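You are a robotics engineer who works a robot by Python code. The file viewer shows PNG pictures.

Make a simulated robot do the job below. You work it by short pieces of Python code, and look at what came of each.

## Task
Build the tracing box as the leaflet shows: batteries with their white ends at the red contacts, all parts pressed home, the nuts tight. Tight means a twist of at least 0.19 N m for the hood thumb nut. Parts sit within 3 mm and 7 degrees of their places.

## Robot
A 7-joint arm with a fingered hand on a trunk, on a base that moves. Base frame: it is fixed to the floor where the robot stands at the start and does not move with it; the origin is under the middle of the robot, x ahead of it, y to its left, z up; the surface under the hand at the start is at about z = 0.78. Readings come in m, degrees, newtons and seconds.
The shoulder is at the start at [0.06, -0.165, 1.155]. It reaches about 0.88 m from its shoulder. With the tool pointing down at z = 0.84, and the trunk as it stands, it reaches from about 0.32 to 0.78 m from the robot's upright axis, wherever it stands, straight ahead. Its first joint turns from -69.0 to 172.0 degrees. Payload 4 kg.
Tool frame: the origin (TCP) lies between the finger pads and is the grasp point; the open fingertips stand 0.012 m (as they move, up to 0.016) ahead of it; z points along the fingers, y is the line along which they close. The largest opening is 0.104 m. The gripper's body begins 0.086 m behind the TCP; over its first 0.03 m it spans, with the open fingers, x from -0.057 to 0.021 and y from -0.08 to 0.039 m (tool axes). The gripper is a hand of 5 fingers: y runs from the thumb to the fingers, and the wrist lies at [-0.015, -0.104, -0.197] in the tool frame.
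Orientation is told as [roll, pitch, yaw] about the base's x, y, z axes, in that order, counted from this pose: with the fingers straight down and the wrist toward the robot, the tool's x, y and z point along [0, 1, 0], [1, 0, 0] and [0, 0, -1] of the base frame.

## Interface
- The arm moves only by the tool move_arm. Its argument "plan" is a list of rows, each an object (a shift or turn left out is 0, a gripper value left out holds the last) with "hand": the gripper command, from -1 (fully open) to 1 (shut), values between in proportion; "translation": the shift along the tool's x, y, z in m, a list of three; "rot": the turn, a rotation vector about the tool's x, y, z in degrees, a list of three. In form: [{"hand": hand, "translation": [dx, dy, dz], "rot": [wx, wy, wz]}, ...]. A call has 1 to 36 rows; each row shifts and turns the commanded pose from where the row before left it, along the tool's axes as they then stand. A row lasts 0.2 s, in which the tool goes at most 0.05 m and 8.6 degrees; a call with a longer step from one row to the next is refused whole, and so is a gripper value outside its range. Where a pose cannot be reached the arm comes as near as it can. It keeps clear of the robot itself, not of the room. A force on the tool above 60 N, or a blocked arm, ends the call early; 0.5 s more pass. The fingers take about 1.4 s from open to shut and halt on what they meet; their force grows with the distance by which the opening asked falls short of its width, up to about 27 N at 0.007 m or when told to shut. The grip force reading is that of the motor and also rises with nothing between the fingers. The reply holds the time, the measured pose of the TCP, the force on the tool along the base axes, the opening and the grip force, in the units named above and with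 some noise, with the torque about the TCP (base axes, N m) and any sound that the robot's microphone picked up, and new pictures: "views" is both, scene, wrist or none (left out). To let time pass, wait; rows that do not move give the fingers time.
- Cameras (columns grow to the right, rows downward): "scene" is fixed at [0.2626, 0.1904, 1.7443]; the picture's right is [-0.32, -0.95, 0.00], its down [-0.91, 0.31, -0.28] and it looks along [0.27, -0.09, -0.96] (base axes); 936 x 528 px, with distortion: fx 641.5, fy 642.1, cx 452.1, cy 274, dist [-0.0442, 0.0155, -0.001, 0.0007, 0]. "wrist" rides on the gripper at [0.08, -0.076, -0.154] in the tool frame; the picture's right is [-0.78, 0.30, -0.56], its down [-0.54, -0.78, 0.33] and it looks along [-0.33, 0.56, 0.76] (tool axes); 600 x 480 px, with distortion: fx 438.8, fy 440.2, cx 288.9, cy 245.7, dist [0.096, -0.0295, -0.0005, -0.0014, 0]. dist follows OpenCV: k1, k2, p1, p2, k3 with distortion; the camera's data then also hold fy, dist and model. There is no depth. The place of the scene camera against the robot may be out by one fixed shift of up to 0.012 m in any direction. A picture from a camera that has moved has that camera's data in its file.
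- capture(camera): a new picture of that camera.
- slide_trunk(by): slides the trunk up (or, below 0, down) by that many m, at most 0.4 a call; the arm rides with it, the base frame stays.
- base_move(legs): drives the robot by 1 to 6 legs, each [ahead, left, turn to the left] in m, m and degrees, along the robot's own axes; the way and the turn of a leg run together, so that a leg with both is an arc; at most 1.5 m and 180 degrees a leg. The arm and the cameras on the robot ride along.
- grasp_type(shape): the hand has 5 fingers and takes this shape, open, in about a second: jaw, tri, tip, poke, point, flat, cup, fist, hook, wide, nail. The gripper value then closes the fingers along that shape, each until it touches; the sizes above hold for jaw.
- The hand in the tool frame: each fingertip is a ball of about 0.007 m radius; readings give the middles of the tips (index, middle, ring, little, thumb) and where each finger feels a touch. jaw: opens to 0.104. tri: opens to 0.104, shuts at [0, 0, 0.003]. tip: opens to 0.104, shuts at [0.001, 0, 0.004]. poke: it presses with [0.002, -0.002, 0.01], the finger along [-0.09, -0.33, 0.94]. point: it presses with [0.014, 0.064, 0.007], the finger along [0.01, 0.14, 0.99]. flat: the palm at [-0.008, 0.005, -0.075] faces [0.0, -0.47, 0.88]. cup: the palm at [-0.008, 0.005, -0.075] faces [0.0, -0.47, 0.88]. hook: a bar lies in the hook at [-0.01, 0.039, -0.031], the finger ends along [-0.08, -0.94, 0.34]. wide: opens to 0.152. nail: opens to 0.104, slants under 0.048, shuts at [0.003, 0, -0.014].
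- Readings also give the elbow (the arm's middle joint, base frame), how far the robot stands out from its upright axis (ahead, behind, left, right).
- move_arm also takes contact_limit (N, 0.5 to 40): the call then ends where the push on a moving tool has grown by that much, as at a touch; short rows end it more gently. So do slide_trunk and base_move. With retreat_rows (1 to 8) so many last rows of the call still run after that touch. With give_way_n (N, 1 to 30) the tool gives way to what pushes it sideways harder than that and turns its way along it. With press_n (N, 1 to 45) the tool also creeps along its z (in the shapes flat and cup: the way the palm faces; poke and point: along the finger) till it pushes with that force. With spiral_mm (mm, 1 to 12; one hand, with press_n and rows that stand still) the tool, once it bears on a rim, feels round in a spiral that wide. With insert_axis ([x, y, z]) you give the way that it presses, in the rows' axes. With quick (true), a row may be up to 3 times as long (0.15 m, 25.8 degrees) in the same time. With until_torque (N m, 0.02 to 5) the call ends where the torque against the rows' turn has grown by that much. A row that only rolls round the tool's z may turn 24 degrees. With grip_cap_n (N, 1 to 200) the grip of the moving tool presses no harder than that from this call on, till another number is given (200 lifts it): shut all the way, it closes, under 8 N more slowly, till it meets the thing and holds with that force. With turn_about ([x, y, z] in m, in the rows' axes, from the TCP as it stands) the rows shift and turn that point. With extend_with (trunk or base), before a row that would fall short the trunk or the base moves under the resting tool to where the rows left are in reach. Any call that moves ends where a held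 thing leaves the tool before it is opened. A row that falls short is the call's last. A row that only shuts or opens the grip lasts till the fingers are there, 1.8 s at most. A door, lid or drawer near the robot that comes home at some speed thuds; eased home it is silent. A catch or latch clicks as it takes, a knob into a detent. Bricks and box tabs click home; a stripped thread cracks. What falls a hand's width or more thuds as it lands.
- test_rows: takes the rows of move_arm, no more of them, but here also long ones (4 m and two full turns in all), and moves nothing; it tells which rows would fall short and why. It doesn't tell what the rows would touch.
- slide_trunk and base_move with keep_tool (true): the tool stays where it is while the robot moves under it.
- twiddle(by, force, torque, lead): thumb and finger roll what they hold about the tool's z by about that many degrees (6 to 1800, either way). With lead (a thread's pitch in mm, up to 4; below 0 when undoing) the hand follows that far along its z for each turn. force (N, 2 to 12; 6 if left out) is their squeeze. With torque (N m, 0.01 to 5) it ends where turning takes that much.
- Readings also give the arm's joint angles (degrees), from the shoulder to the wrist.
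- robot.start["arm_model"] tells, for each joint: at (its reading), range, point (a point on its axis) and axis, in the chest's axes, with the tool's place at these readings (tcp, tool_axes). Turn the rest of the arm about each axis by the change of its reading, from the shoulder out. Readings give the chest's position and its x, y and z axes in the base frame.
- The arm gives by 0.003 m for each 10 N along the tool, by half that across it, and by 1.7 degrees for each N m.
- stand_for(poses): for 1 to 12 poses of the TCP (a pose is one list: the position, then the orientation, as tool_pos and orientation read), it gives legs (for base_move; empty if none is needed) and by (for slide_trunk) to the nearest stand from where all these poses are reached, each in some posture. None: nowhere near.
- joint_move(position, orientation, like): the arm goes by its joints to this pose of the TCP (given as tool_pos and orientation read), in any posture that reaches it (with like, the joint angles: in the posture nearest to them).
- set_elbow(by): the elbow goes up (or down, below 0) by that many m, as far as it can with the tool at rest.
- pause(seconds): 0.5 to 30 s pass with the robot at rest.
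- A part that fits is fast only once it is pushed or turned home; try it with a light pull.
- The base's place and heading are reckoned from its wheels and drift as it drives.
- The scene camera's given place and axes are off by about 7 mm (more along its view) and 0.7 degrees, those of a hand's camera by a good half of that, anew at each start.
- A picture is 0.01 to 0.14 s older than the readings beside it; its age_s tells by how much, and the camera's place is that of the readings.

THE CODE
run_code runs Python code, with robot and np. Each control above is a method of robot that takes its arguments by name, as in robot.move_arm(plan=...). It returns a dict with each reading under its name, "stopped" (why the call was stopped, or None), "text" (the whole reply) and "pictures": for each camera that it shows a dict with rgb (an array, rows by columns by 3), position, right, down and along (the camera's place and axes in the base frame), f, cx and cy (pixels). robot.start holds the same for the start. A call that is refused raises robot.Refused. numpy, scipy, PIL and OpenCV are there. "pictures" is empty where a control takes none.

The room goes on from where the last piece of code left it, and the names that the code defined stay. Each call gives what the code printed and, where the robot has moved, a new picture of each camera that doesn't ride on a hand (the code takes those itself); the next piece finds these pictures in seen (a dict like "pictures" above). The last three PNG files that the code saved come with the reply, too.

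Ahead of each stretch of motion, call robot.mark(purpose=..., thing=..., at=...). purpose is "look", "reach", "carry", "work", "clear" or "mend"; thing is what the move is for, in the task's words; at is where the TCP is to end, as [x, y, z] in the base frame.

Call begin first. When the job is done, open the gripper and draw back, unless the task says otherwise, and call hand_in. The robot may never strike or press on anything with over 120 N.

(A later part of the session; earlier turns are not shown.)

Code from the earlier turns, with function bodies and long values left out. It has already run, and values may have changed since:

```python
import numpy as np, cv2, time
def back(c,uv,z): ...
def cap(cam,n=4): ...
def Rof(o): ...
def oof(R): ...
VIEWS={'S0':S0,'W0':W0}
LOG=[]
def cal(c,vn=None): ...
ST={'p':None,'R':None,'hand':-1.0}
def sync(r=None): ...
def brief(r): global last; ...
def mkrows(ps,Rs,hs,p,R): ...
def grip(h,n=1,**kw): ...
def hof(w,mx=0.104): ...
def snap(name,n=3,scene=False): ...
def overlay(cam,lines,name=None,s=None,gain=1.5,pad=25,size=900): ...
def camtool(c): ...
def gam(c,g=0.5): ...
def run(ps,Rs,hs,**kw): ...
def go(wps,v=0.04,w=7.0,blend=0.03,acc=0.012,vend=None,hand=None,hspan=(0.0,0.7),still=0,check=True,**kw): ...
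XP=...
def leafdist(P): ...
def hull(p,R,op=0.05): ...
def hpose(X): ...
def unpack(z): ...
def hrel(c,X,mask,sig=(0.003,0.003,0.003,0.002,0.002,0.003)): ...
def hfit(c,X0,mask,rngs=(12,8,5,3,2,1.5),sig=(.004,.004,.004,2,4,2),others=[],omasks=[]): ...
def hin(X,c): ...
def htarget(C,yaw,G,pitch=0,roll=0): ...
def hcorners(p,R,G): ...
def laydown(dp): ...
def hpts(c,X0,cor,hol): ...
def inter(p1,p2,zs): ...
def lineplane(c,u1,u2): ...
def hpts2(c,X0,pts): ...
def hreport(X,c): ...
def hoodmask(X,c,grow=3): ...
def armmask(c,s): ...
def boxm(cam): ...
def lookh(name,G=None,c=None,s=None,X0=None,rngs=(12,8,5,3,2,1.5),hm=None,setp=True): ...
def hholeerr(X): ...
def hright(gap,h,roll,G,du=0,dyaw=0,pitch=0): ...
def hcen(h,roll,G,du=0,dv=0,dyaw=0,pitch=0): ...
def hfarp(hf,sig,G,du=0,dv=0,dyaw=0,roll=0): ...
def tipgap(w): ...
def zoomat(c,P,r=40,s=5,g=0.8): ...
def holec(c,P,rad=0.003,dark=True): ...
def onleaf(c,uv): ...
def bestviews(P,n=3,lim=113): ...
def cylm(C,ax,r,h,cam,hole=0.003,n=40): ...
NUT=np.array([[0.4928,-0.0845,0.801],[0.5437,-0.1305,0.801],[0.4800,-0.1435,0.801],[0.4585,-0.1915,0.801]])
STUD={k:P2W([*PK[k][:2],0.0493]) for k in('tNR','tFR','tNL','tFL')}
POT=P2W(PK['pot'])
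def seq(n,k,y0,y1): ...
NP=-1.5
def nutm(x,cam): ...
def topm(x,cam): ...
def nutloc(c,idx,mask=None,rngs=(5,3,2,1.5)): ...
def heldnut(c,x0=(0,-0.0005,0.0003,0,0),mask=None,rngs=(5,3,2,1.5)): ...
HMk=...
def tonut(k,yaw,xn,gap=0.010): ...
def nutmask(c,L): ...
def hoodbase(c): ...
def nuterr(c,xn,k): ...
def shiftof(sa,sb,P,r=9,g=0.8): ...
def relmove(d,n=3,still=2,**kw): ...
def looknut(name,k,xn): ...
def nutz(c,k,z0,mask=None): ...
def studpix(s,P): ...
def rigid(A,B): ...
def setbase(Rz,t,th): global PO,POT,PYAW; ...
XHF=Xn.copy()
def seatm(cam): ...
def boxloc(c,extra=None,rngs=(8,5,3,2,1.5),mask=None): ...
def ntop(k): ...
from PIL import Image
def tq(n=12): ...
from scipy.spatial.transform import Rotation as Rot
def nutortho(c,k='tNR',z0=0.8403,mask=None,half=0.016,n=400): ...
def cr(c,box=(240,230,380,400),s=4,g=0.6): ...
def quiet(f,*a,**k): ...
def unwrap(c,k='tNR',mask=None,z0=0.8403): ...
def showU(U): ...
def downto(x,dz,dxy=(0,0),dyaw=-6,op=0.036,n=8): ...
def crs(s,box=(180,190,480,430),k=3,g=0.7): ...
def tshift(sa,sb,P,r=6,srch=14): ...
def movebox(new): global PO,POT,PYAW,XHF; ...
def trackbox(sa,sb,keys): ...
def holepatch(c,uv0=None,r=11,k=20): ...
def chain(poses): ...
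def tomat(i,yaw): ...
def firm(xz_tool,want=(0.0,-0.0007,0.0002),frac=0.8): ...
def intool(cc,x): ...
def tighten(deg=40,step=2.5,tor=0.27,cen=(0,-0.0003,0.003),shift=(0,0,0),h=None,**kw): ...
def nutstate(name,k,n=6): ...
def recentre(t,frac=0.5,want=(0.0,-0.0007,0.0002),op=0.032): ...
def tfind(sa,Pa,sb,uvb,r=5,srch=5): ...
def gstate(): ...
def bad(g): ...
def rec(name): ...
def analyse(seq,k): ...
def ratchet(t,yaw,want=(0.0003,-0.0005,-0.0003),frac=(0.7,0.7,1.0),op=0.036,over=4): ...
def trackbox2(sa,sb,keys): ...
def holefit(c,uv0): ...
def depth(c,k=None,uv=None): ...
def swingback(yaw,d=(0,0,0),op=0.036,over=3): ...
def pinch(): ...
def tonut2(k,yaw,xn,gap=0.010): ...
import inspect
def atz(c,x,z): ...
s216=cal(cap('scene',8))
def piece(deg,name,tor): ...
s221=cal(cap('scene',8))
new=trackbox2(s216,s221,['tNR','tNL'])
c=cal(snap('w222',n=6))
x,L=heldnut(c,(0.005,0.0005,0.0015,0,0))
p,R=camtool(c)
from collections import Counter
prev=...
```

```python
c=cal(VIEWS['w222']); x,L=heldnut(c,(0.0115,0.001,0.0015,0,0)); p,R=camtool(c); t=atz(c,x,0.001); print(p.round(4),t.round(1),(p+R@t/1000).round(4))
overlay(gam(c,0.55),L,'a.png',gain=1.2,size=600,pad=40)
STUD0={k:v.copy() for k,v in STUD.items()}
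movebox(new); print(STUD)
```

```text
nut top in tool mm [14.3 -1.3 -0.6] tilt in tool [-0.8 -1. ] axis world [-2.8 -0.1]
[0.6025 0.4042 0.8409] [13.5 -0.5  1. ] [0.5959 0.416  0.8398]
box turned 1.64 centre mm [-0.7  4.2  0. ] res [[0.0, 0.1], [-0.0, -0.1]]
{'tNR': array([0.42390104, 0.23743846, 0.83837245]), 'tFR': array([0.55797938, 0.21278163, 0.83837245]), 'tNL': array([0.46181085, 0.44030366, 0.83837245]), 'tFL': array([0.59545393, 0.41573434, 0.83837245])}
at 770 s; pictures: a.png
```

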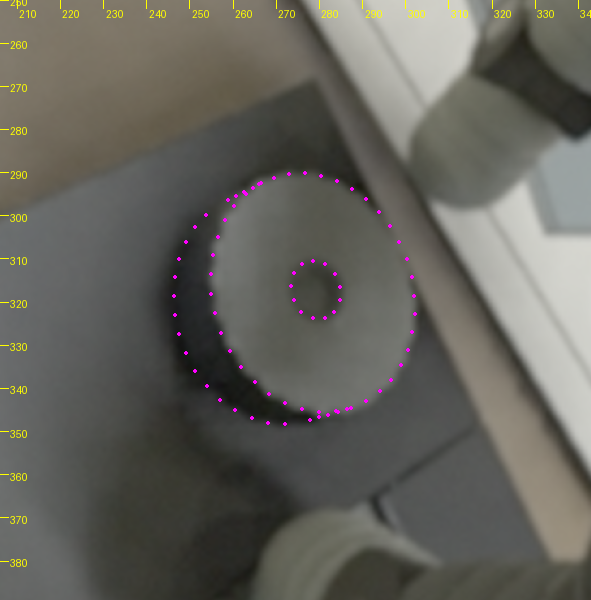

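```python
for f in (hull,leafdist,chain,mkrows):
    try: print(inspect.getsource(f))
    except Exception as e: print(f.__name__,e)
for y in (66,60,50,40,33):
    H=hull(STUD['tFL']+[0,0,0.003],Rof([0,NP,y]),0.036); print(y,np.array(H)[:,1].max().round(3),leafdist(H))
```

```text
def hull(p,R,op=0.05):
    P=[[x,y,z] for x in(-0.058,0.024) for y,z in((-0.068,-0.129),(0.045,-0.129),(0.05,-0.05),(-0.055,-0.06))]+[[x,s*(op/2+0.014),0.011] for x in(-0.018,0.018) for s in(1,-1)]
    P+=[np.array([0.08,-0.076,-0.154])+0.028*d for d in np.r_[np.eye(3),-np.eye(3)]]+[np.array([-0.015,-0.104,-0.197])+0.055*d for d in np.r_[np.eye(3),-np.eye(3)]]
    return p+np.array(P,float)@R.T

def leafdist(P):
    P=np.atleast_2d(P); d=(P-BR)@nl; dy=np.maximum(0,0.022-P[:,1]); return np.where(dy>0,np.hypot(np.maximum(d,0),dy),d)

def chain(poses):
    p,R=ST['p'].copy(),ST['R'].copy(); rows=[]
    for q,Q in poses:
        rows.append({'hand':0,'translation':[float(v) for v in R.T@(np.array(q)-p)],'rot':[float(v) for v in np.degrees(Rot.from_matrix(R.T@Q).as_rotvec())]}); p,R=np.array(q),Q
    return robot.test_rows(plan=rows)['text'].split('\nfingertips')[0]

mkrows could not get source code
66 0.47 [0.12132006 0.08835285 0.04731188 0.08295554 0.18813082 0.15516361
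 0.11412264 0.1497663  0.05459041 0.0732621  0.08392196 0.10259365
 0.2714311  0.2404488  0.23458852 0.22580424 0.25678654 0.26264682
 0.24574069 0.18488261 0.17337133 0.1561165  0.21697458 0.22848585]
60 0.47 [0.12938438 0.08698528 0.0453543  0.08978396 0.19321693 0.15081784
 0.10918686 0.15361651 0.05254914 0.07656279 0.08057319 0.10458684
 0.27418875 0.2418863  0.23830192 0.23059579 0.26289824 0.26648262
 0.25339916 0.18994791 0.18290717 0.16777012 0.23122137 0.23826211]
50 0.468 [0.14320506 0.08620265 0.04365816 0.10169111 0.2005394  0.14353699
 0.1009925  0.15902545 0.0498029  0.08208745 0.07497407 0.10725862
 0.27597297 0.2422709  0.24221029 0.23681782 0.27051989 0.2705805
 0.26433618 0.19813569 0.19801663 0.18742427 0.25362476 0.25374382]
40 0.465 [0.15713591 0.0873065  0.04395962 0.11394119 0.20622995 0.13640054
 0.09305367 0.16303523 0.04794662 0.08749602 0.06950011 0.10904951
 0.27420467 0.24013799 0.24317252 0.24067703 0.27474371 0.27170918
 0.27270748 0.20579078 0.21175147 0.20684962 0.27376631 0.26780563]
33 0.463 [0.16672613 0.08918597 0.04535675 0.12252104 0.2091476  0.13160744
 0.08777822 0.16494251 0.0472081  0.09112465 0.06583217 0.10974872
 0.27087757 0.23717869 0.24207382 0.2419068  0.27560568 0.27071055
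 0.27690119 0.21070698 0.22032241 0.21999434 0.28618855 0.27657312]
at 770 s; pictures: none, as the robot has not moved
```

```python
def swing2(yaw,dw,op=0.036,lead=0.6):
    sync(); pa,Ra=ST['p'].copy(),ST['R'].copy(); y0=oof(Ra)[2]; dw=np.array(dw,float)
    n=max(2,int(np.ceil(abs(yaw-y0)/7.5)))
    ys=list(np.linspace(y0,yaw,n+1)[1:])+[yaw]
    f=np.minimum(1,np.arange(1,len(ys)+1)/(n*lead)); fz=np.minimum(1,np.arange(1,len(ys)+1)/(1.0 if dw[2]>0 else n))
    return run([pa+dw*[a,a,b] for a,b in zip(f,fz)],[Rof([0,NP,y]) for y in ys],[hof(op)]*len(ys),contact_limit=4)
def where(name,x0=(0.0005,-0.001,0.0,0,0),n=6):
    c=cal(quiet(snap,name,n=n)); x,L=quiet(heldnut,c,x0); p,R=camtool(c)
    z=(p[2]+last['tool_pos'][2])/2-0.8402; zf=x[2]+0.0022
    t=atz(c,x,z); print('free',(x[:3]*1000).round(1),'z read %.1f cam %.1f'%(last['tool_pos'][2]*1000-840.2,p[2]*1000-840.2),'-> nut in tool',t.round(1))
    overlay(gam(c,0.55),L,'a.png',gain=1.2,size=500,pad=40)
    return t/1000
robot.mark(purpose='mend',thing='thumb nut',at=[float(v) for v in STUD['tFL']+[0,0,0.003]])
r=swing2(65,(-0.0045,0.0085,0.0022))
t=where('w223')
```

```text
time_s: 771.7 | tool_pos: [0.5964, 0.4164, 0.8425] | orientation: [0.2, -1.7, 65.1] | wrist_force: [-0.7, 0.4, -1.2] | torque: [-0.01, -0.02, 0.02] | opening: 0.036 | gripper_force: 0.0 | fingertips: [[0.0, 0.0249, 0.0038], [-0.0097, -0.0039, -0.0476], [-0.0249, -0.0074, -0.0562], [-0.0365, -0.0072, -0.0622], [-0.0008, -0.0265, 0.0029]] | joint angles: [77.7, -0.1, -94.1, 70.2, -105.9, 43.6, -171.0] | elbow: [0.4423, 0.0182, 1.0868] | joints allow a turn about the tool's z of: [90.0, 0.0]
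   err mm [-0.7  4.9 -0.6] deg [0.27 0.1  0.11]
free [ 0.8 -2.4  0.1] z read 2.3 cam 2.2 -> nut in tool [-0.5 -1.3  2.3]
at 772 s; pictures: scene, a.png
```

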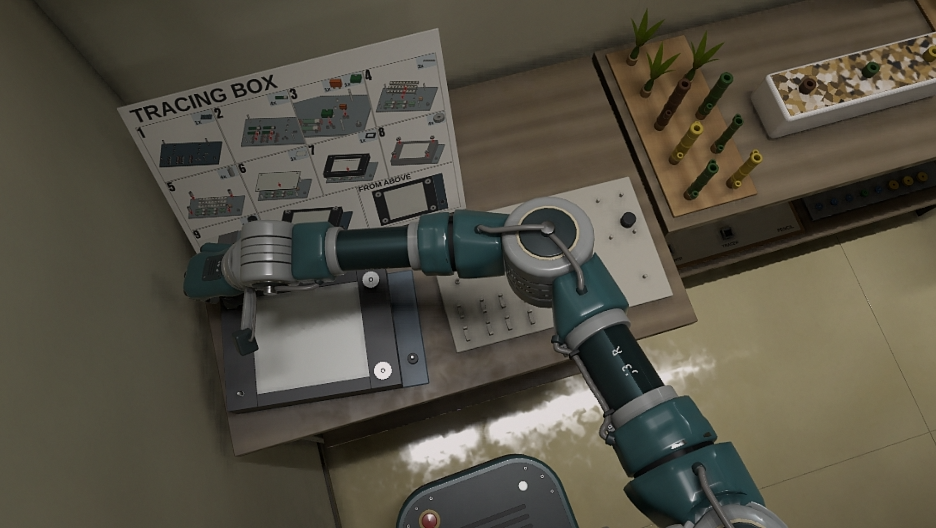

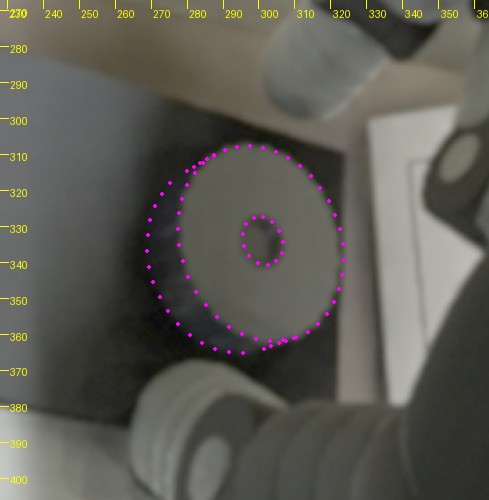

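```python
def turn(pieces,target=0.25,fx0=1.5):
    out=[]; g=gstate(); cx=0
    for deg in pieces:
        R=Rof(last['orientation'])
        sh=R@np.array([cx,0,0])+[0,0,-0.00006*deg]
        r=quiet(tighten,deg,step=3.5,tor=max(0.06,target+0.03-g['T']),cen=(0,0,0.003),shift=sh)
        if r is None: print('not in reach'); break
        g=gstate(); out.append((g,last['tool_pos']))
        if bad(g) or g['F'][0]<-4.5 or g['D']<30.6: print('grip wanders'); break
        if g['T']>=target or g['stopped']: break
        cx=float(np.clip(-(g['F'][0]-fx0)*0.00025,-0.0006,0.001))
    return out
def show(out):
    for g,p in out: print(p,'yaw',g['yaw'],'T',g['T'],'F',g['F'],'D',g['D'],'xi %.1f xt %.1f'%(g['xi'],g['xt']),g['t'],g['stopped'])
sync(); r=relmove(ST['R']@np.array([0,-0.0008,0.0009]),n=1,still=1)
t=where('w224')
```

```text
time_s: 772.2 | tool_pos: [0.5943, 0.4166, 0.8417] | orientation: [0.3, -1.7, 65.2] | wrist_force: [0.0, -0.2, 0.0] | torque: [-0.02, -0.04, 0.03] | opening: 0.036 | gripper_force: 0.0 | fingertips: [[0.0, 0.0249, 0.0038], [-0.0097, -0.0039, -0.0476], [-0.0249, -0.0074, -0.0562], [-0.0365, -0.0072, -0.0622], [-0.0008, -0.0265, 0.0029]] | joint angles: [77.6, 0.0, -94.3, 70.5, -106.2, 43.5, -170.6] | elbow: [0.4414, 0.0187, 1.0851] | joints allow a turn about the tool's z of: [90.0, 0.0]
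   err mm [-1.8  0.9  0.1] deg [0.04 0.09 0.1 ]
free [-0.4 -2.  -0.6] z read 1.5 cam 0.8 -> nut in tool [-1.4 -1.1  1.2]
at 772 s; pictures: scene, a.png
```

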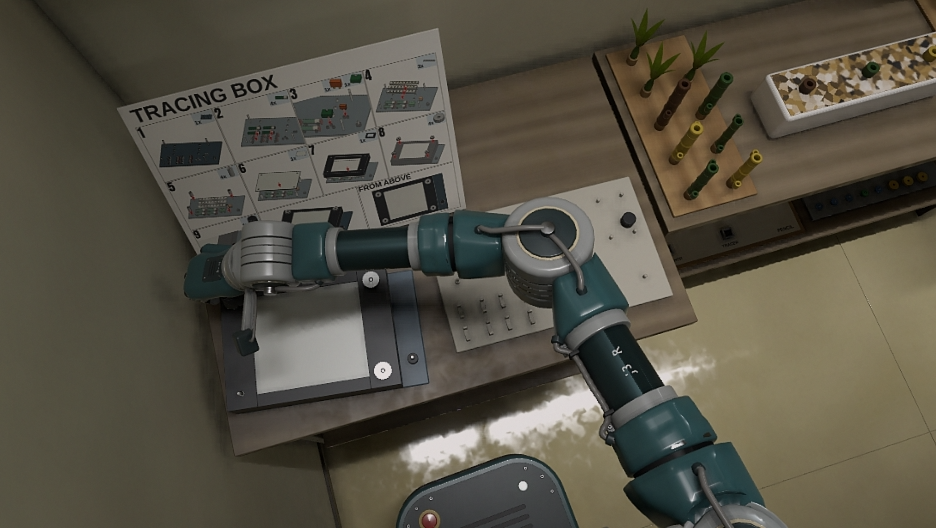

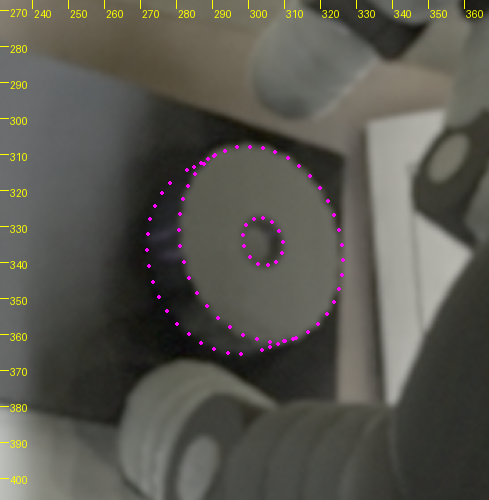

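```python
robot.mark(purpose='work',thing='thumb nut',at=[float(v) for v in STUD['tFL']+[0,0,0.003]])
def pinch2(dt):
    sync(); pa,Ra=ST['p'].copy(),ST['R'].copy(); pb=pa+Ra@np.array(dt)
    quiet(run,[pb,pb,pb],[Ra]*3,[None,None,1],grip_cap_n=6); g=gstate()
    if g['D']<33 or bad(g): print('odd light grip',g); return None
    t=quiet(where,'wl',n=3); print('light grip: nut in tool',(t*1000).round(1),g)
    if abs(t[0]+0.0004)>0.0011: print('off centre'); return None
    quiet(grip,1,3,grip_cap_n=200); g=gstate()
    if g['G']<25 and not bad(g): quiet(grip,1,2)
    return gstate()
g=pinch2((-0.0008,-0.0006,0)); print(g)
if g is not None and not bad(g):
    out=turn([14,7,7,3.5]); 
    quiet(grip,hof(0.036),1); show(out); print(gstate())
    t=where('w225')
```

```text
light grip: nut in tool [ 0.6 -1.2  1.3] {'D': 34.8, 'xi': np.float64(-0.5), 'xt': np.float64(0.2), 'F': array([-0.6,  2.7,  0.1]), 'T': -0.03, 'G': 5.8, 'yaw': 65.1, 't': 774.2, 'stopped': None}
{'D': 33.1, 'xi': np.float64(-0.5), 'xt': np.float64(-0.1), 'F': array([-2. ,  2.4,  0.7]), 'T': -0.02, 'G': 26.6, 'yaw': 65.1, 't': 775.1, 'stopped': None}
[0.597, 0.4149, 0.8406] yaw 51.2 T 0.02 F [-1.3  1.7 -1.2] D 33.9 xi 3.9 xt -1.5 776.4 None
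[0.5953, 0.418, 0.8415] yaw 44.2 T 0.15 F [ 1.1 -0.1 -1.3] D 31.6 xi 1.3 xt -4.0 777.3 None
[0.5957, 0.4175, 0.8415] yaw 37.4 T 0.22 F [ 0.4  2.  -2.8] D 34.4 xi 1.8 xt -2.6 778.2 None
[0.5958, 0.4163, 0.8413] yaw 33.8 T 0.18 F [-1.1  0.5 -2. ] D 33.3 xi 1.8 xt 0.1 778.8 None
{'D': 51.6, 'xi': np.float64(-0.5), 'xt': np.float64(-0.5), 'F': array([-1.2, -0.5, -1.4]), 'T': 0.04, 'G': 0.1, 'yaw': 33.5, 't': 780.4, 'stopped': None}
free [-0.1 -1.2 -1.8] z read -0.2 cam 0.5 -> nut in tool [-1.2 -0.2  0.2]
at 780 s; pictures: scene, a.png
```

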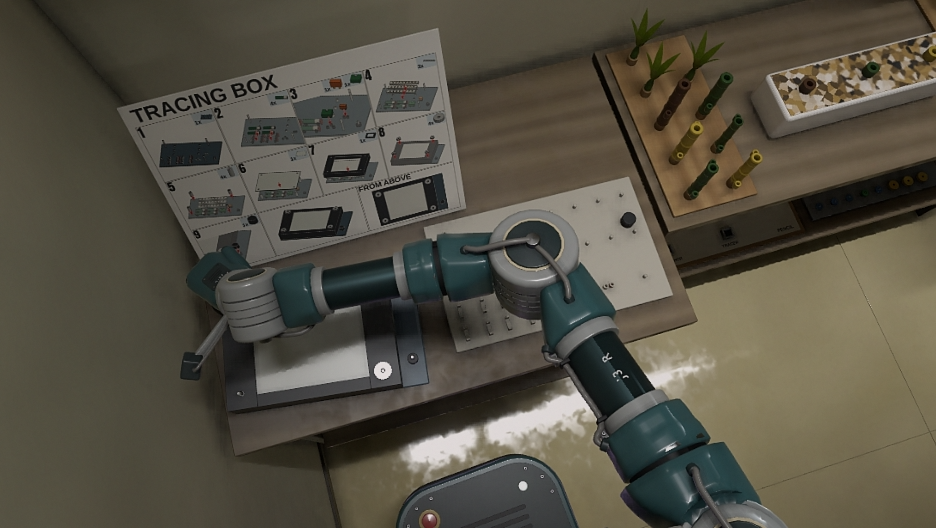

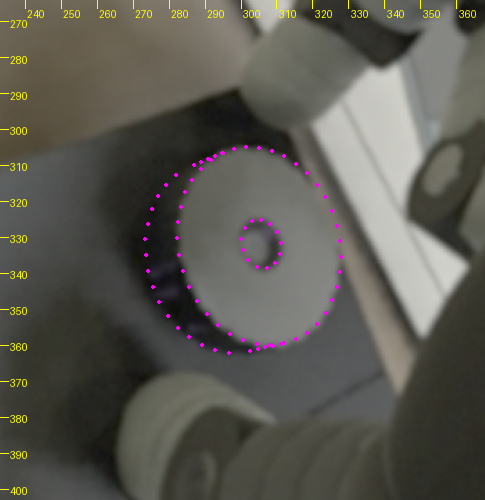

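```python
sync(); R=ST['R'].copy()
r=swing2(65,R@np.array([-0.0003,-0.0002,0])+[0,0,0.0017])
t=where('w226')
```

```text
time_s: 781.8 | tool_pos: [0.5949, 0.4166, 0.8417] | orientation: [-0.4, -1.4, 65.3] | wrist_force: [0.2, 0.1, -0.2] | torque: [0.01, 0.01, -0.01] | opening: 0.0367 | gripper_force: 0.1 | fingertips: [[-0.0005, 0.0256, 0.0048], [-0.0086, -0.0033, -0.047], [-0.0254, -0.0067, -0.0557], [-0.0364, -0.0083, -0.0622], [-0.0005, -0.026, 0.0024]] | joint angles: [76.5, 0.0, -92.0, 70.7, -108.4, 45.7, -170.9] | elbow: [0.4403, 0.0154, 1.0753] | joints allow a turn about the tool's z of: [90.0, 0.0]
   err mm [0.1 2.  0. ] deg [-0.26 -0.32  0.29]
free [ 1.  -0.8 -0.4] z read 1.5 cam 1.1 -> nut in tool [-0.   0.1  1.3]
at 782 s; pictures: scene, a.png
```

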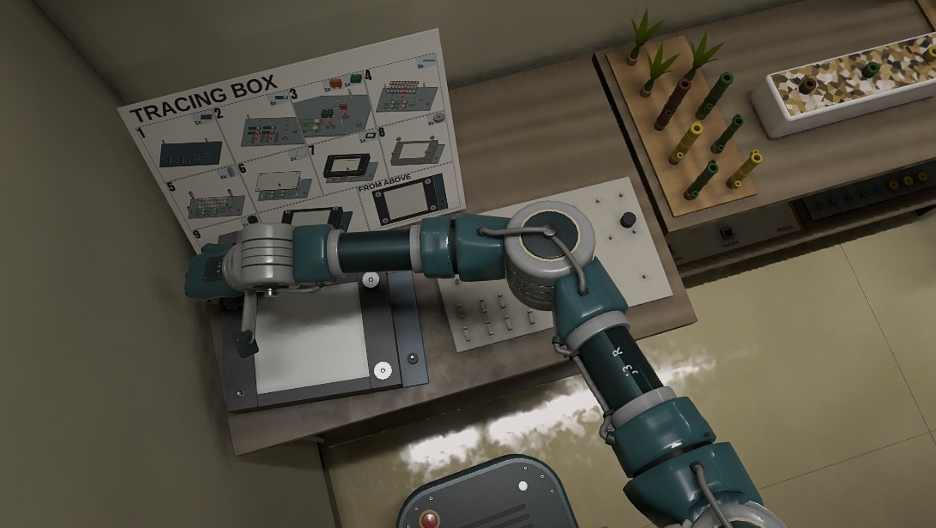

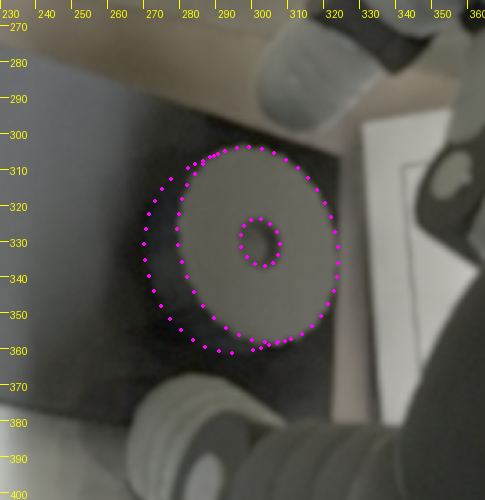

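```python
g=pinch(); print(g)
if g is not None and not bad(g):
    out=turn([14,7,7,3.5],target=0.245); 
    quiet(grip,hof(0.036),1); show(out); print(gstate())
    t=where('w227')
```

```text
{'D': 33.4, 'xi': np.float64(-0.4), 'xt': np.float64(-0.6), 'F': array([-0.7,  1.4,  0.1]), 'T': -0.01, 'G': 26.9, 'yaw': 65.1, 't': 784.3, 'stopped': None}
[0.5934, 0.4173, 0.8414] yaw 51.1 T 0.12 F [ 2.3  1.3 -0.6] D 33.9 xi -0.4 xt -4.2 785.5 None
[0.5928, 0.4171, 0.8405] yaw 44.5 T 0.21 F [ 3.6  1.6 -0.5] D 31.4 xi 1.3 xt -4.3 786.2 None
[0.5933, 0.4167, 0.8404] yaw 37.6 T 0.25 F [ 3.1  1.5 -2.7] D 31.2 xi 1.3 xt -2.6 787.1 None
{'D': 52.8, 'xi': np.float64(-0.3), 'xt': np.float64(-1.2), 'F': array([ 0. ,  1.7, -2. ]), 'T': 0.01, 'G': 0.0, 'yaw': 37.0, 't': 788.7, 'stopped': None}
free [ 0.9  0.2 -1.3] z read -1.3 cam 0.2 -> nut in tool [ 0.5  0.6 -0.6]
at 789 s; pictures: scene, a.png
```

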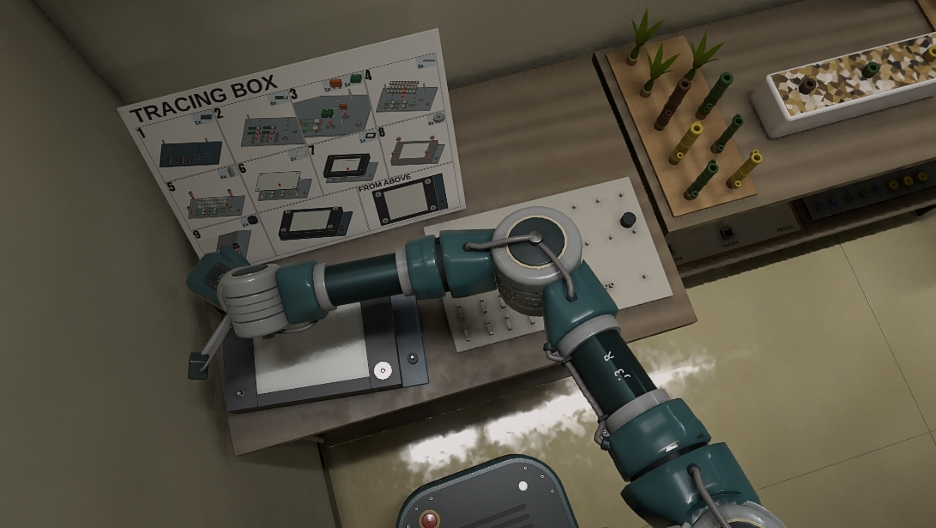

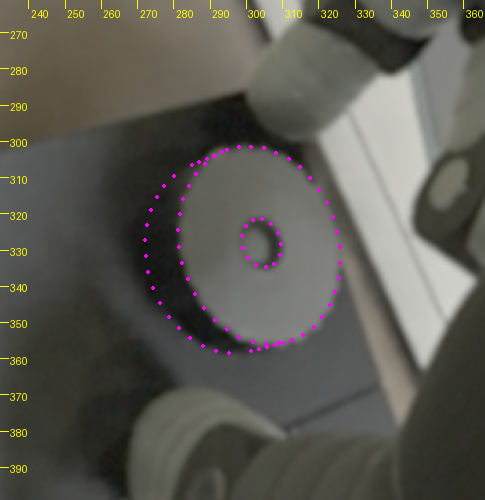

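```python
Us=[]
for nme in ['w222','w224','w225','w226','w227']:
    c=cal(VIEWS[nme])
    try: Us.append(unwrap(c,'tFL',mask=HMk))
    except Exception as e: print(nme,e)
showU(Us)
```

```text
phase 5.467561806647957 amp 0.012510874353217346 [0.59553005 0.41621792 0.83876172]
phase 5.75580998431299 amp 0.015840666987613997 [0.59520926 0.41627515 0.83991041]
phase 6.525342785437684 amp 0.010637283169739178 [0.5955032  0.41614801 0.83878861]
phase 7.127333195669094 amp 0.01705150626126319 [0.59519536 0.41648045 0.83953528]
phase 9.66122892841398 amp 0.014698953450719558 [0.59552091 0.41630021 0.83928595]
at 789 s; pictures: a.png, o.png
```

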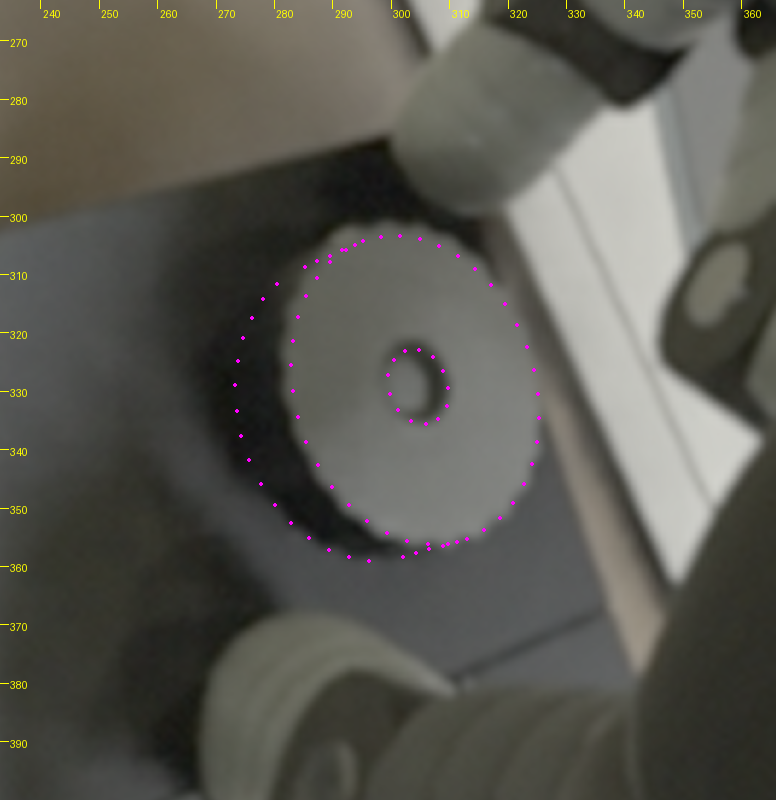

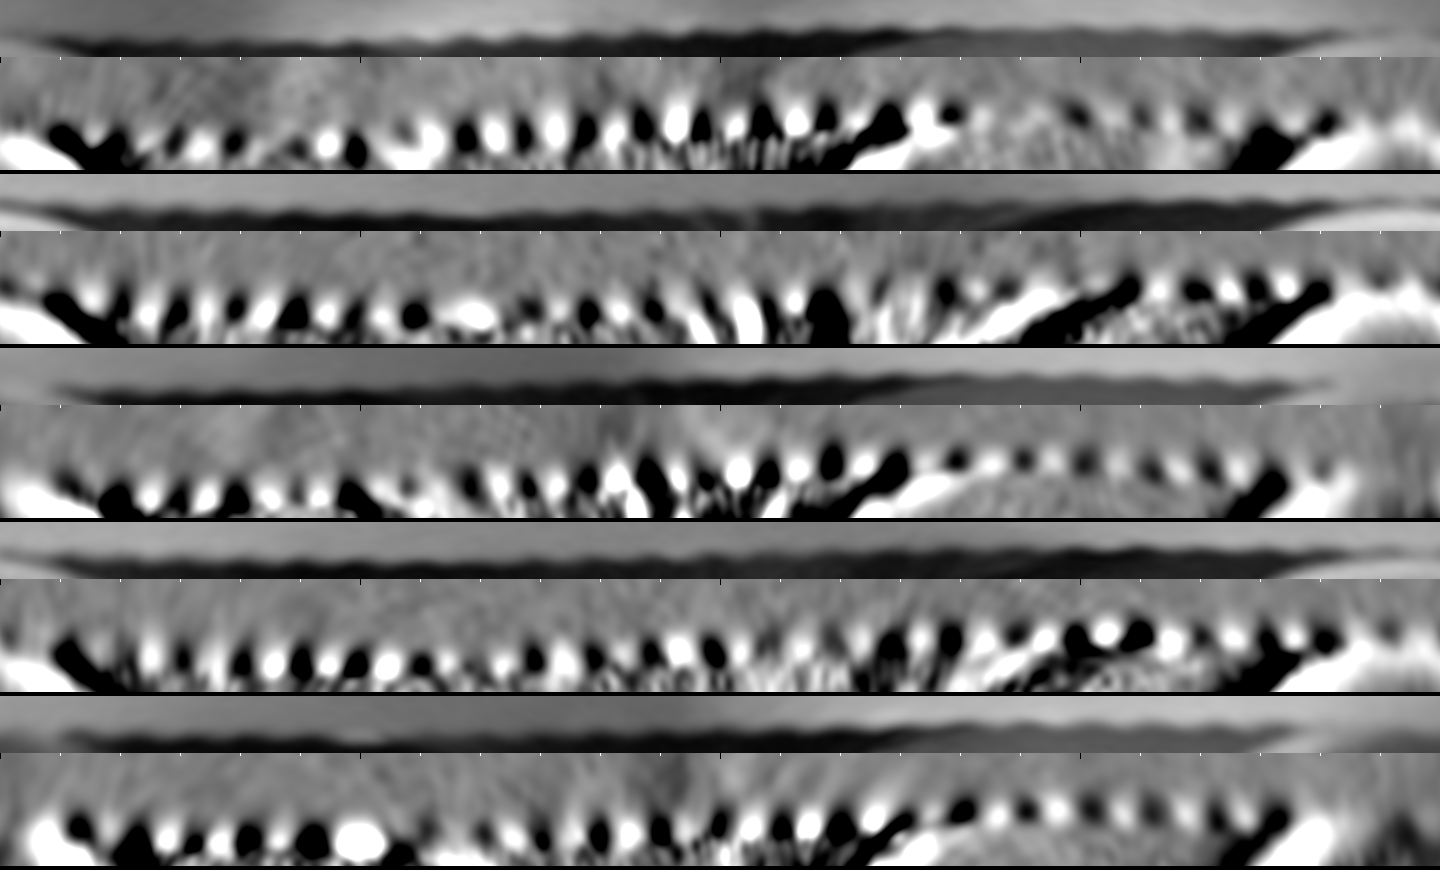

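```python
s0=robot.start['pictures']['scene']; s227=cal(cap('scene',8))
a=s0['rgb'][200:470,170:520]; b=s227['rgb'][200:470,170:520]
Image.fromarray(np.hstack([a,b]).astype(np.uint8)).resize((1400,540),Image.LANCZOS).save('o.png')
print(PO,PYAW,XHF,POT)
print(trackbox2(s221,s227,['tNR','tNL']))
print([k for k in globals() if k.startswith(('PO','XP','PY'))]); print(XP)
```

```text
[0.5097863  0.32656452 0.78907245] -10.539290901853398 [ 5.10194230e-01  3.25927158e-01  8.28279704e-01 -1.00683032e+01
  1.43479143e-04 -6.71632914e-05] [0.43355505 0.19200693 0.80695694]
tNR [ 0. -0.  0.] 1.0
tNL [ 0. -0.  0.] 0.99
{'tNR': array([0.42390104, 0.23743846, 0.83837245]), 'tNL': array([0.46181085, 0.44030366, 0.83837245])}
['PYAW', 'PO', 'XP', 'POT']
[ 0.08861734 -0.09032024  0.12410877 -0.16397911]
at 789 s; pictures: o.png
```

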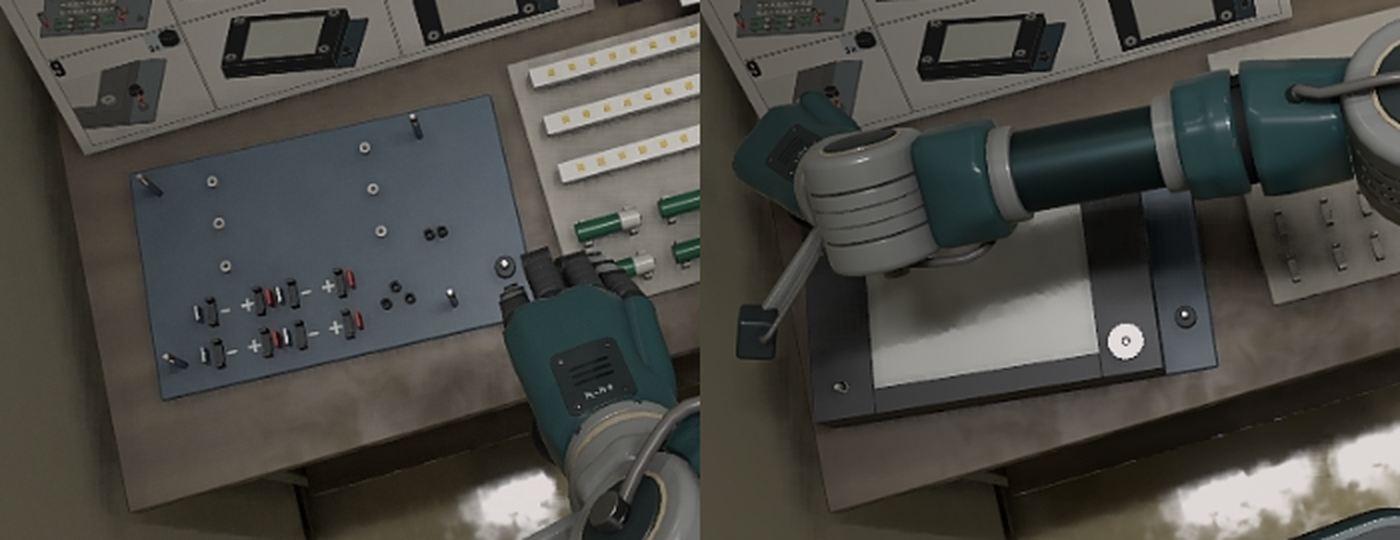

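```python
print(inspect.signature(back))
c0=cal(s0)
O={k:back(c0,uv,0.8384) for k,uv in dict(tNL=(253,377),tFL=(240,289),tFR=(376.5,257.5),tNR=(395,345.5)).items()}
for k in O: print(k,np.round(O[k],4),np.round((STUD[k]-O[k])*1000,1))
sync()
FR=STUD['tFR']+[0,0,0.0035]
for yw in (-35,-25,-15):
    print(yw,chain([(ST['p']+[0,0,0.025],ST['R']),(np.r_[0.57,0.31,0.868],Rof([0,NP,(37+yw)/2])),(FR+[0,0,0.025],Rof([0,NP,yw])),(FR,Rof([0,NP,yw])),(FR+[0.026,-0.022,0],Rof([0,NP,yw])),(FR+[0.026,-0.022,0.026],Rof([0,NP,yw])),(np.r_[0.53,0.03,0.868],Rof([0,NP,-35])),(NUT[0]+[0,0,0.002],Rof([0,NP,-35]))])[:200])
    H=hull(FR+[0.026,-0.022,0],Rof([0,NP,yw]),0.036); print(leafdist(H).min())
```

```text
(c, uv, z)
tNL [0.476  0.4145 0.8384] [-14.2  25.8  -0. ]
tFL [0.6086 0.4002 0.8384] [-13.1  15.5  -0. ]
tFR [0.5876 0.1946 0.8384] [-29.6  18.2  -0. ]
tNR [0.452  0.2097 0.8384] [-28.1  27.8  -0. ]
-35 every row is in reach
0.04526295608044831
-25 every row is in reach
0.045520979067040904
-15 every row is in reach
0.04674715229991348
at 789 s; pictures: scene
```

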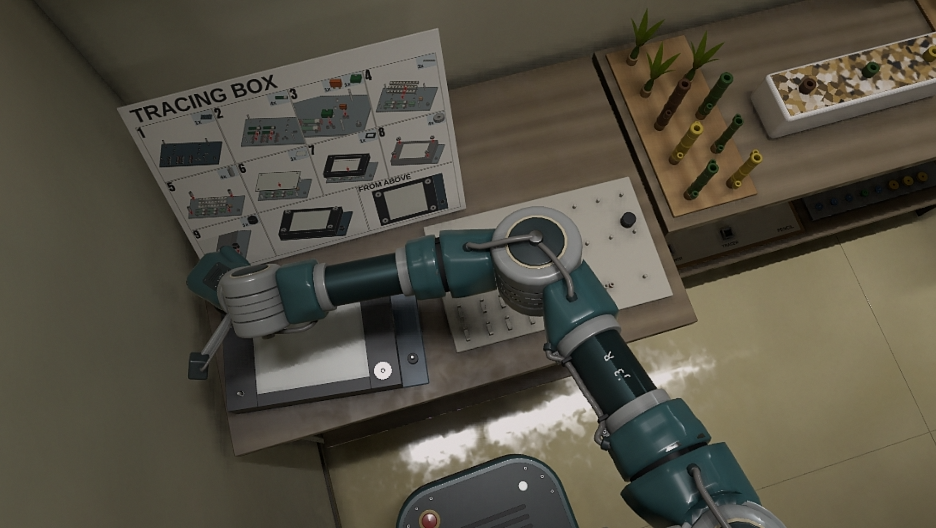

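```python
robot.mark(purpose='mend',thing='tracing box',at=[float(v) for v in STUD['tFR']+[0,0,0.0035]])
sync(); pa,Ra=ST['p'].copy(),ST['R'].copy()
Rb=Rof([0,NP,-35]); hov=STUD['tFR']+[0,0,0.021]
wps=[(pa+[0,0,0.026],Ra),(np.r_[0.575,0.31,0.868],Rof([0,NP,2])),(hov+[0,0,0.008],Rb),(hov,Rb)]
r=go(wps,v=0.04,blend=0.025,still=2)
c=cal(snap('w228',n=6)); cc,x=nutz(c,'tFR',0.8402,mask=HMk); print(intool(cc,x)*1000)
```

```text
time_s: 792.2 | tool_pos: [0.5574, 0.2133, 0.858] | orientation: [0.1, -1.6, -35.0] | wrist_force: [0.3, 0.4, -0.2] | mean force: [-0.37, 0.08, 0.22] | torque: [0.01, 0.0, -0.01] | opening: 0.0388 | gripper_force: 0.0 | fingertips: [[-0.0003, 0.0263, 0.0045], [-0.0096, -0.0032, -0.0462], [-0.0237, -0.0063, -0.0558], [-0.0361, -0.0082, -0.062], [-0.0012, -0.0265, 0.0022]] | joint angles: [83.6, 10.9, -101.1, 100.8, -129.7, 102.4, -54.1] | elbow: [0.4424, -0.0512, 1.118] | joints allow a turn about the tool's z of: [250.0, -100.0]
   err mm [-0.6  0.5 -1.4] deg [ 0.02 -0.14  0.  ]
mount [ 0.0809 -0.075  -0.1556] [-0.11 -0.01 -0.06]
epnp n 80 med 0.25 mm [-0.   1.4  1. ] deg [-0.12  0.03  0.01] {}
tool [0.5581 0.2149 0.8603] [0.5574, 0.2133, 0.858]
nut top over hood mm 11.49 xy [0.4 0.2] in tool [-1.4  0.7 20.5]
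[-1.36090639  0.68542236 20.50528514]
at 792 s; pictures: scene, a.png
```

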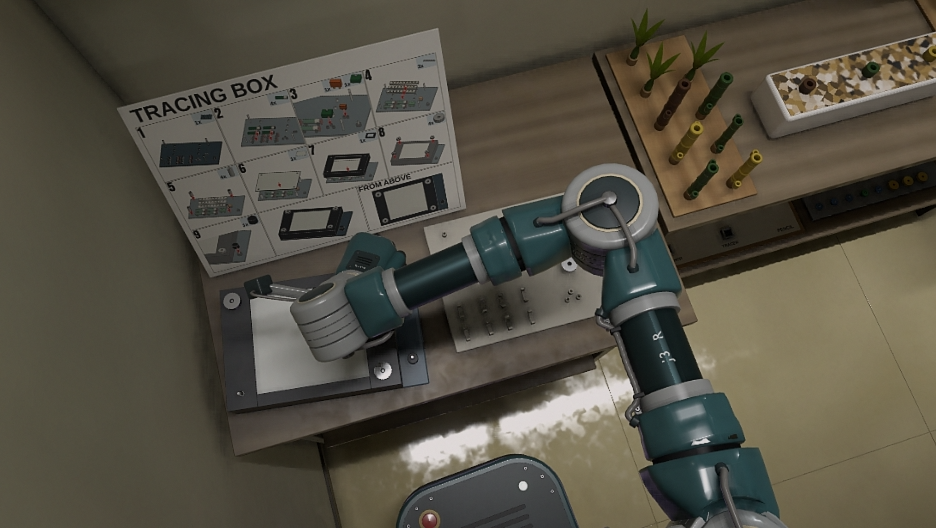

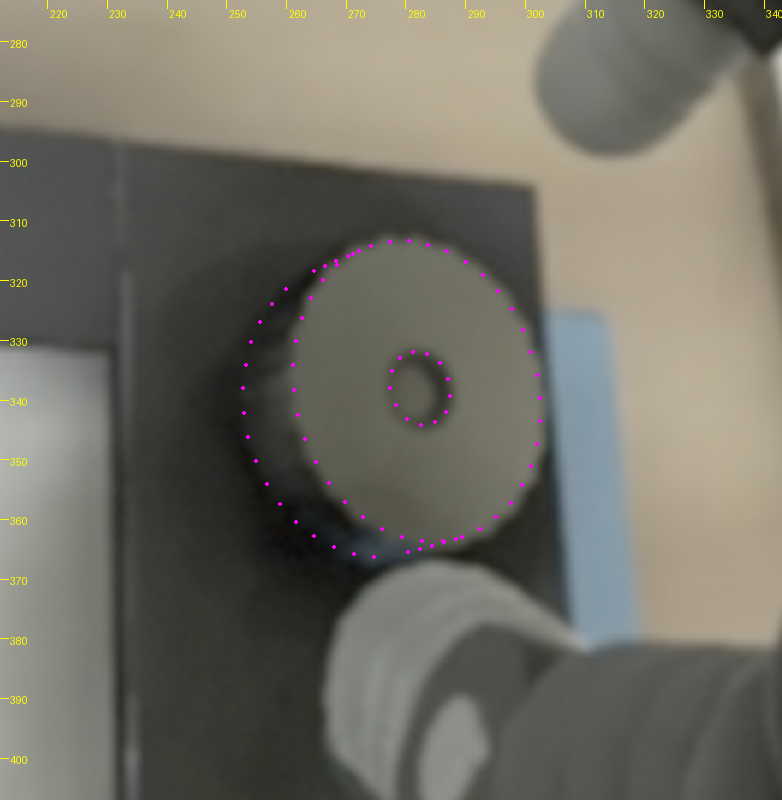

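```python
sync(); R=ST['R'].copy()
r=relmove(R@np.array([-0.0008,0.0002,0.0175]),n=3,still=1,contact_limit=4)
t=where('w229')
```

```text
time_s: 793.2 | tool_pos: [0.5589, 0.2122, 0.8428] | orientation: [0.0, -1.6, -35.0] | wrist_force: [-0.5, -0.3, 1.0] | torque: [-0.01, 0.02, 0.02] | opening: 0.0388 | gripper_force: 0.0 | fingertips: [[-0.0003, 0.0263, 0.0045], [-0.0096, -0.0032, -0.0462], [-0.0237, -0.0063, -0.0558], [-0.0361, -0.0082, -0.062], [-0.0012, -0.0265, 0.0022]] | joint angles: [82.2, 10.9, -102.5, 100.0, -131.2, 101.0, -53.7] | elbow: [0.4433, -0.0485, 1.1091] | joints allow a turn about the tool's z of: [250.0, -100.0]
   err mm [ 1.4 -0.1  2.3] deg [-0.08  0.06 -0.  ]
free [ 1.8 -2.3  0.7] z read 2.6 cam 1.8 -> nut in tool [ 1.  -1.6  2.2]
at 793 s; pictures: scene, a.png
```

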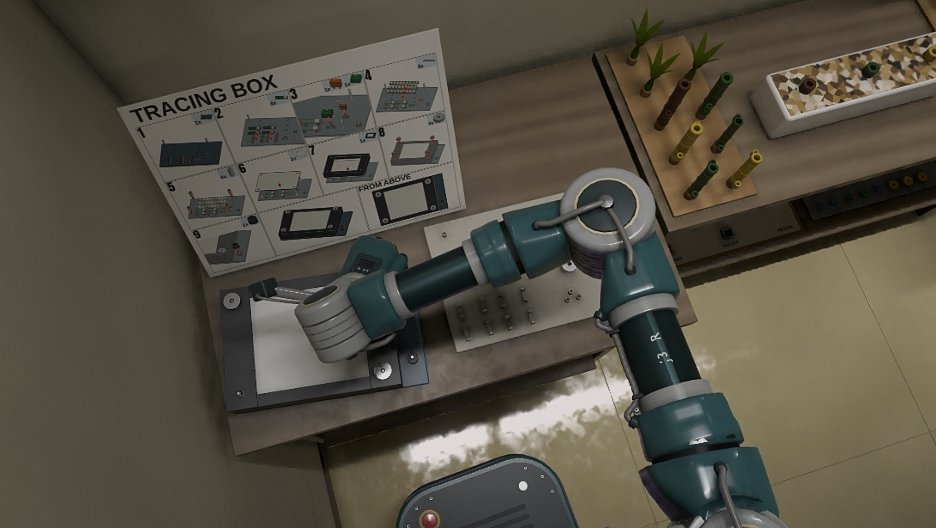

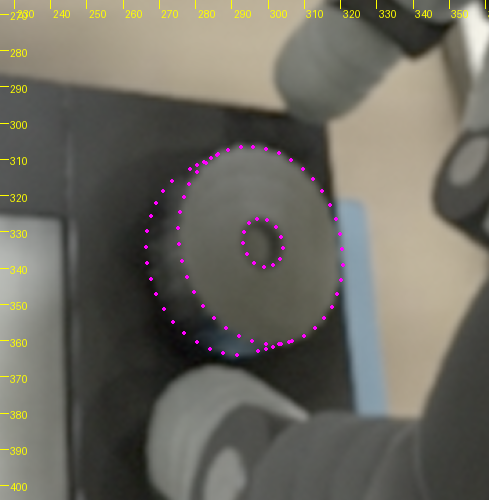

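```python
sync(); pa,Ra=ST['p'].copy(),ST['R'].copy(); pb=pa+Ra@np.array([0.0008,-0.001,0.0009])
quiet(run,[pb,pb,pb],[Ra]*3,[None,None,1],grip_cap_n=6); print(gstate())
quiet(grip,1,2,grip_cap_n=18); g=gstate(); print(g)
if g['D']>31 and not bad(g):
    sync(); pa,Ra=ST['p'].copy(),ST['R'].copy(); d=np.array([0.0305,-0.0205,0])
    fs=[0.04,0.1,0.2,0.32,0.45]
    quiet(run,[pa+d*f for f in fs],[Rot.from_euler('z',2*f,degrees=True).as_matrix()@Ra for f in fs],[1]*len(fs),contact_limit=20); g=gstate(); print(g,last['tool_pos'])
    if g['D']>30 and abs(g['F'][0])<6 and not g['stopped']:
        sync(); pa,Ra=ST['p'].copy(),ST['R'].copy(); fs=[0.12,0.25,0.38,0.48,0.55,0.55]
        quiet(run,[pa+d*f for f in fs],[Rot.from_euler('z',2*f,degrees=True).as_matrix()@Ra for f in fs],[1]*len(fs),contact_limit=15); g=gstate(); print(g,last['tool_pos'])
    quiet(grip,hof(0.038),1); print(gstate(),last['tool_pos'])
s230=cal(cap('scene',8))
```

```text
{'D': 36.4, 'xi': np.float64(0.5), 'xt': np.float64(0.3), 'F': array([-1.4,  3.1, -0.5]), 'T': 0.02, 'G': 5.8, 'yaw': -34.9, 't': 795.9, 'stopped': None}
{'D': 9.1, 'xi': np.float64(5.3), 'xt': np.float64(-1.4), 'F': array([ 6.6, -6. , -4.7]), 'T': -0.05, 'G': 16.8, 'yaw': -34.4, 't': 796.9, 'stopped': None}
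at 797 s; pictures: scene
```

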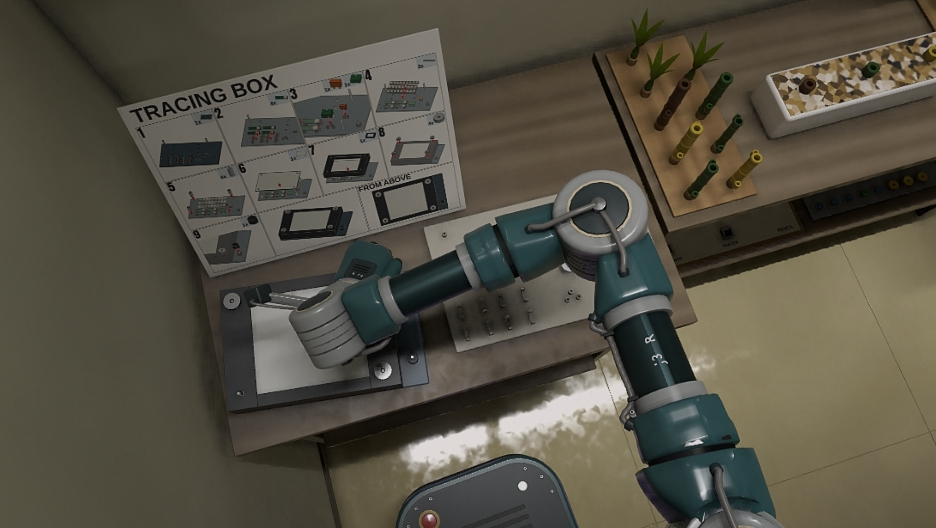

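```python
for r in LOG[-4:]:
    print(r['time_s'],r['tool_pos'],r['orientation'],r['wrist_force'],r['opening'],r['gripper_force'],(np.array(r['fingertips'])[[0,4]]*1000).round(1).tolist(),r['joint angles'],r['elbow'])
print(LOG[-2]['text'][-400:]); print(LOG[-1]['text'][-400:])
c=cal(snap('w230',n=6)); Image.fromarray(cr(c,(220,250,400,420),4)).save('w.png')
print(trackbox2(s227,s230,['tNR','tNL']))
```

```text
792.2 [0.5574, 0.2133, 0.858] [0.1, -1.6, -35.0] [0.3, 0.4, -0.2] 0.0388 0.0 [[-0.3, 26.3, 4.5], [-1.2, -26.5, 2.2]] [83.6, 10.9, -101.1, 100.8, -129.7, 102.4, -54.1] [0.4424, -0.0512, 1.118]
793.2 [0.5589, 0.2122, 0.8428] [0.0, -1.6, -35.0] [-0.5, -0.3, 1.0] 0.0388 0.0 [[-0.3, 26.3, 4.5], [-1.2, -26.5, 2.2]] [82.2, 10.9, -102.5, 100.0, -131.2, 101.0, -53.7] [0.4433, -0.0485, 1.1091]
795.9 [0.5585, 0.2131, 0.842] [0.0, -1.6, -34.9] [1.7, -2.9, 0.6] 0.021 5.8 [[0.5, 17.1, 4.2], [0.3, -19.3, 2.5]] [82.2, 10.5, -102.5, 99.7, -131.1, 101.2, -53.5] [0.4426, -0.0463, 1.1093]
796.9 [0.5546, 0.2234, 0.8423] [0.4, -1.4, -34.4] [-1.3, 8.9, 4.6] 0.0145 16.8 [[5.3, -2.5, -2.9], [-1.4, -8.6, 0.5]] [82.2, 10.1, -102.3, 99.8, -131.1, 100.9, -53.4] [0.4436, -0.0436, 1.1067]
 angles: [82.2, 10.5, -102.5, 99.7, -131.1, 101.2, -53.5]
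elbow: [0.4426, -0.0463, 1.1093]
joints allow a turn about the tool's z of: [250.0, -100.0]
trunk travel left (down, up): [-0.653, 0.257]
robot x, y, heading: [0.0457, 0.1585, 0.2]
stands out: [0.55, 0.24, 0.24, 0.267]
chest position: [0.0531, 0.1597, 1.1594]
chest axes: [[1.0, 0.0001, -0.003], [-0.0001, 1.0, 0.0014], [0.003, -0.0014, 1.0]]
gles: [82.2, 10.1, -102.3, 99.8, -131.1, 100.9, -53.4]
elbow: [0.4436, -0.0436, 1.1067]
joints allow a turn about the tool's z of: [250.0, -100.0]
trunk travel left (down, up): [-0.653, 0.257]
robot x, y, heading: [0.0455, 0.1589, 0.3]
stands out: [0.547, 0.24, 0.24, 0.262]
chest position: [0.0515, 0.1622, 1.1588]
chest axes: [[1.0, 0.0025, -0.0019], [-0.0025, 1.0, -0.0009], [0.0019, 0.0009, 1.0]]
mount [ 0.0798 -0.0749 -0.1556] [-0.02 -0.04 -0.08]
tNR [-1.  -0.7  0. ] 0.64
tNL [0.1 0.2 0. ] 0.97
{'tNR': array([0.42291079, 0.2367633 , 0.83837245]), 'tNL': array([0.46188929, 0.44052909, 0.83837245])}
at 797 s; pictures: w.png
```

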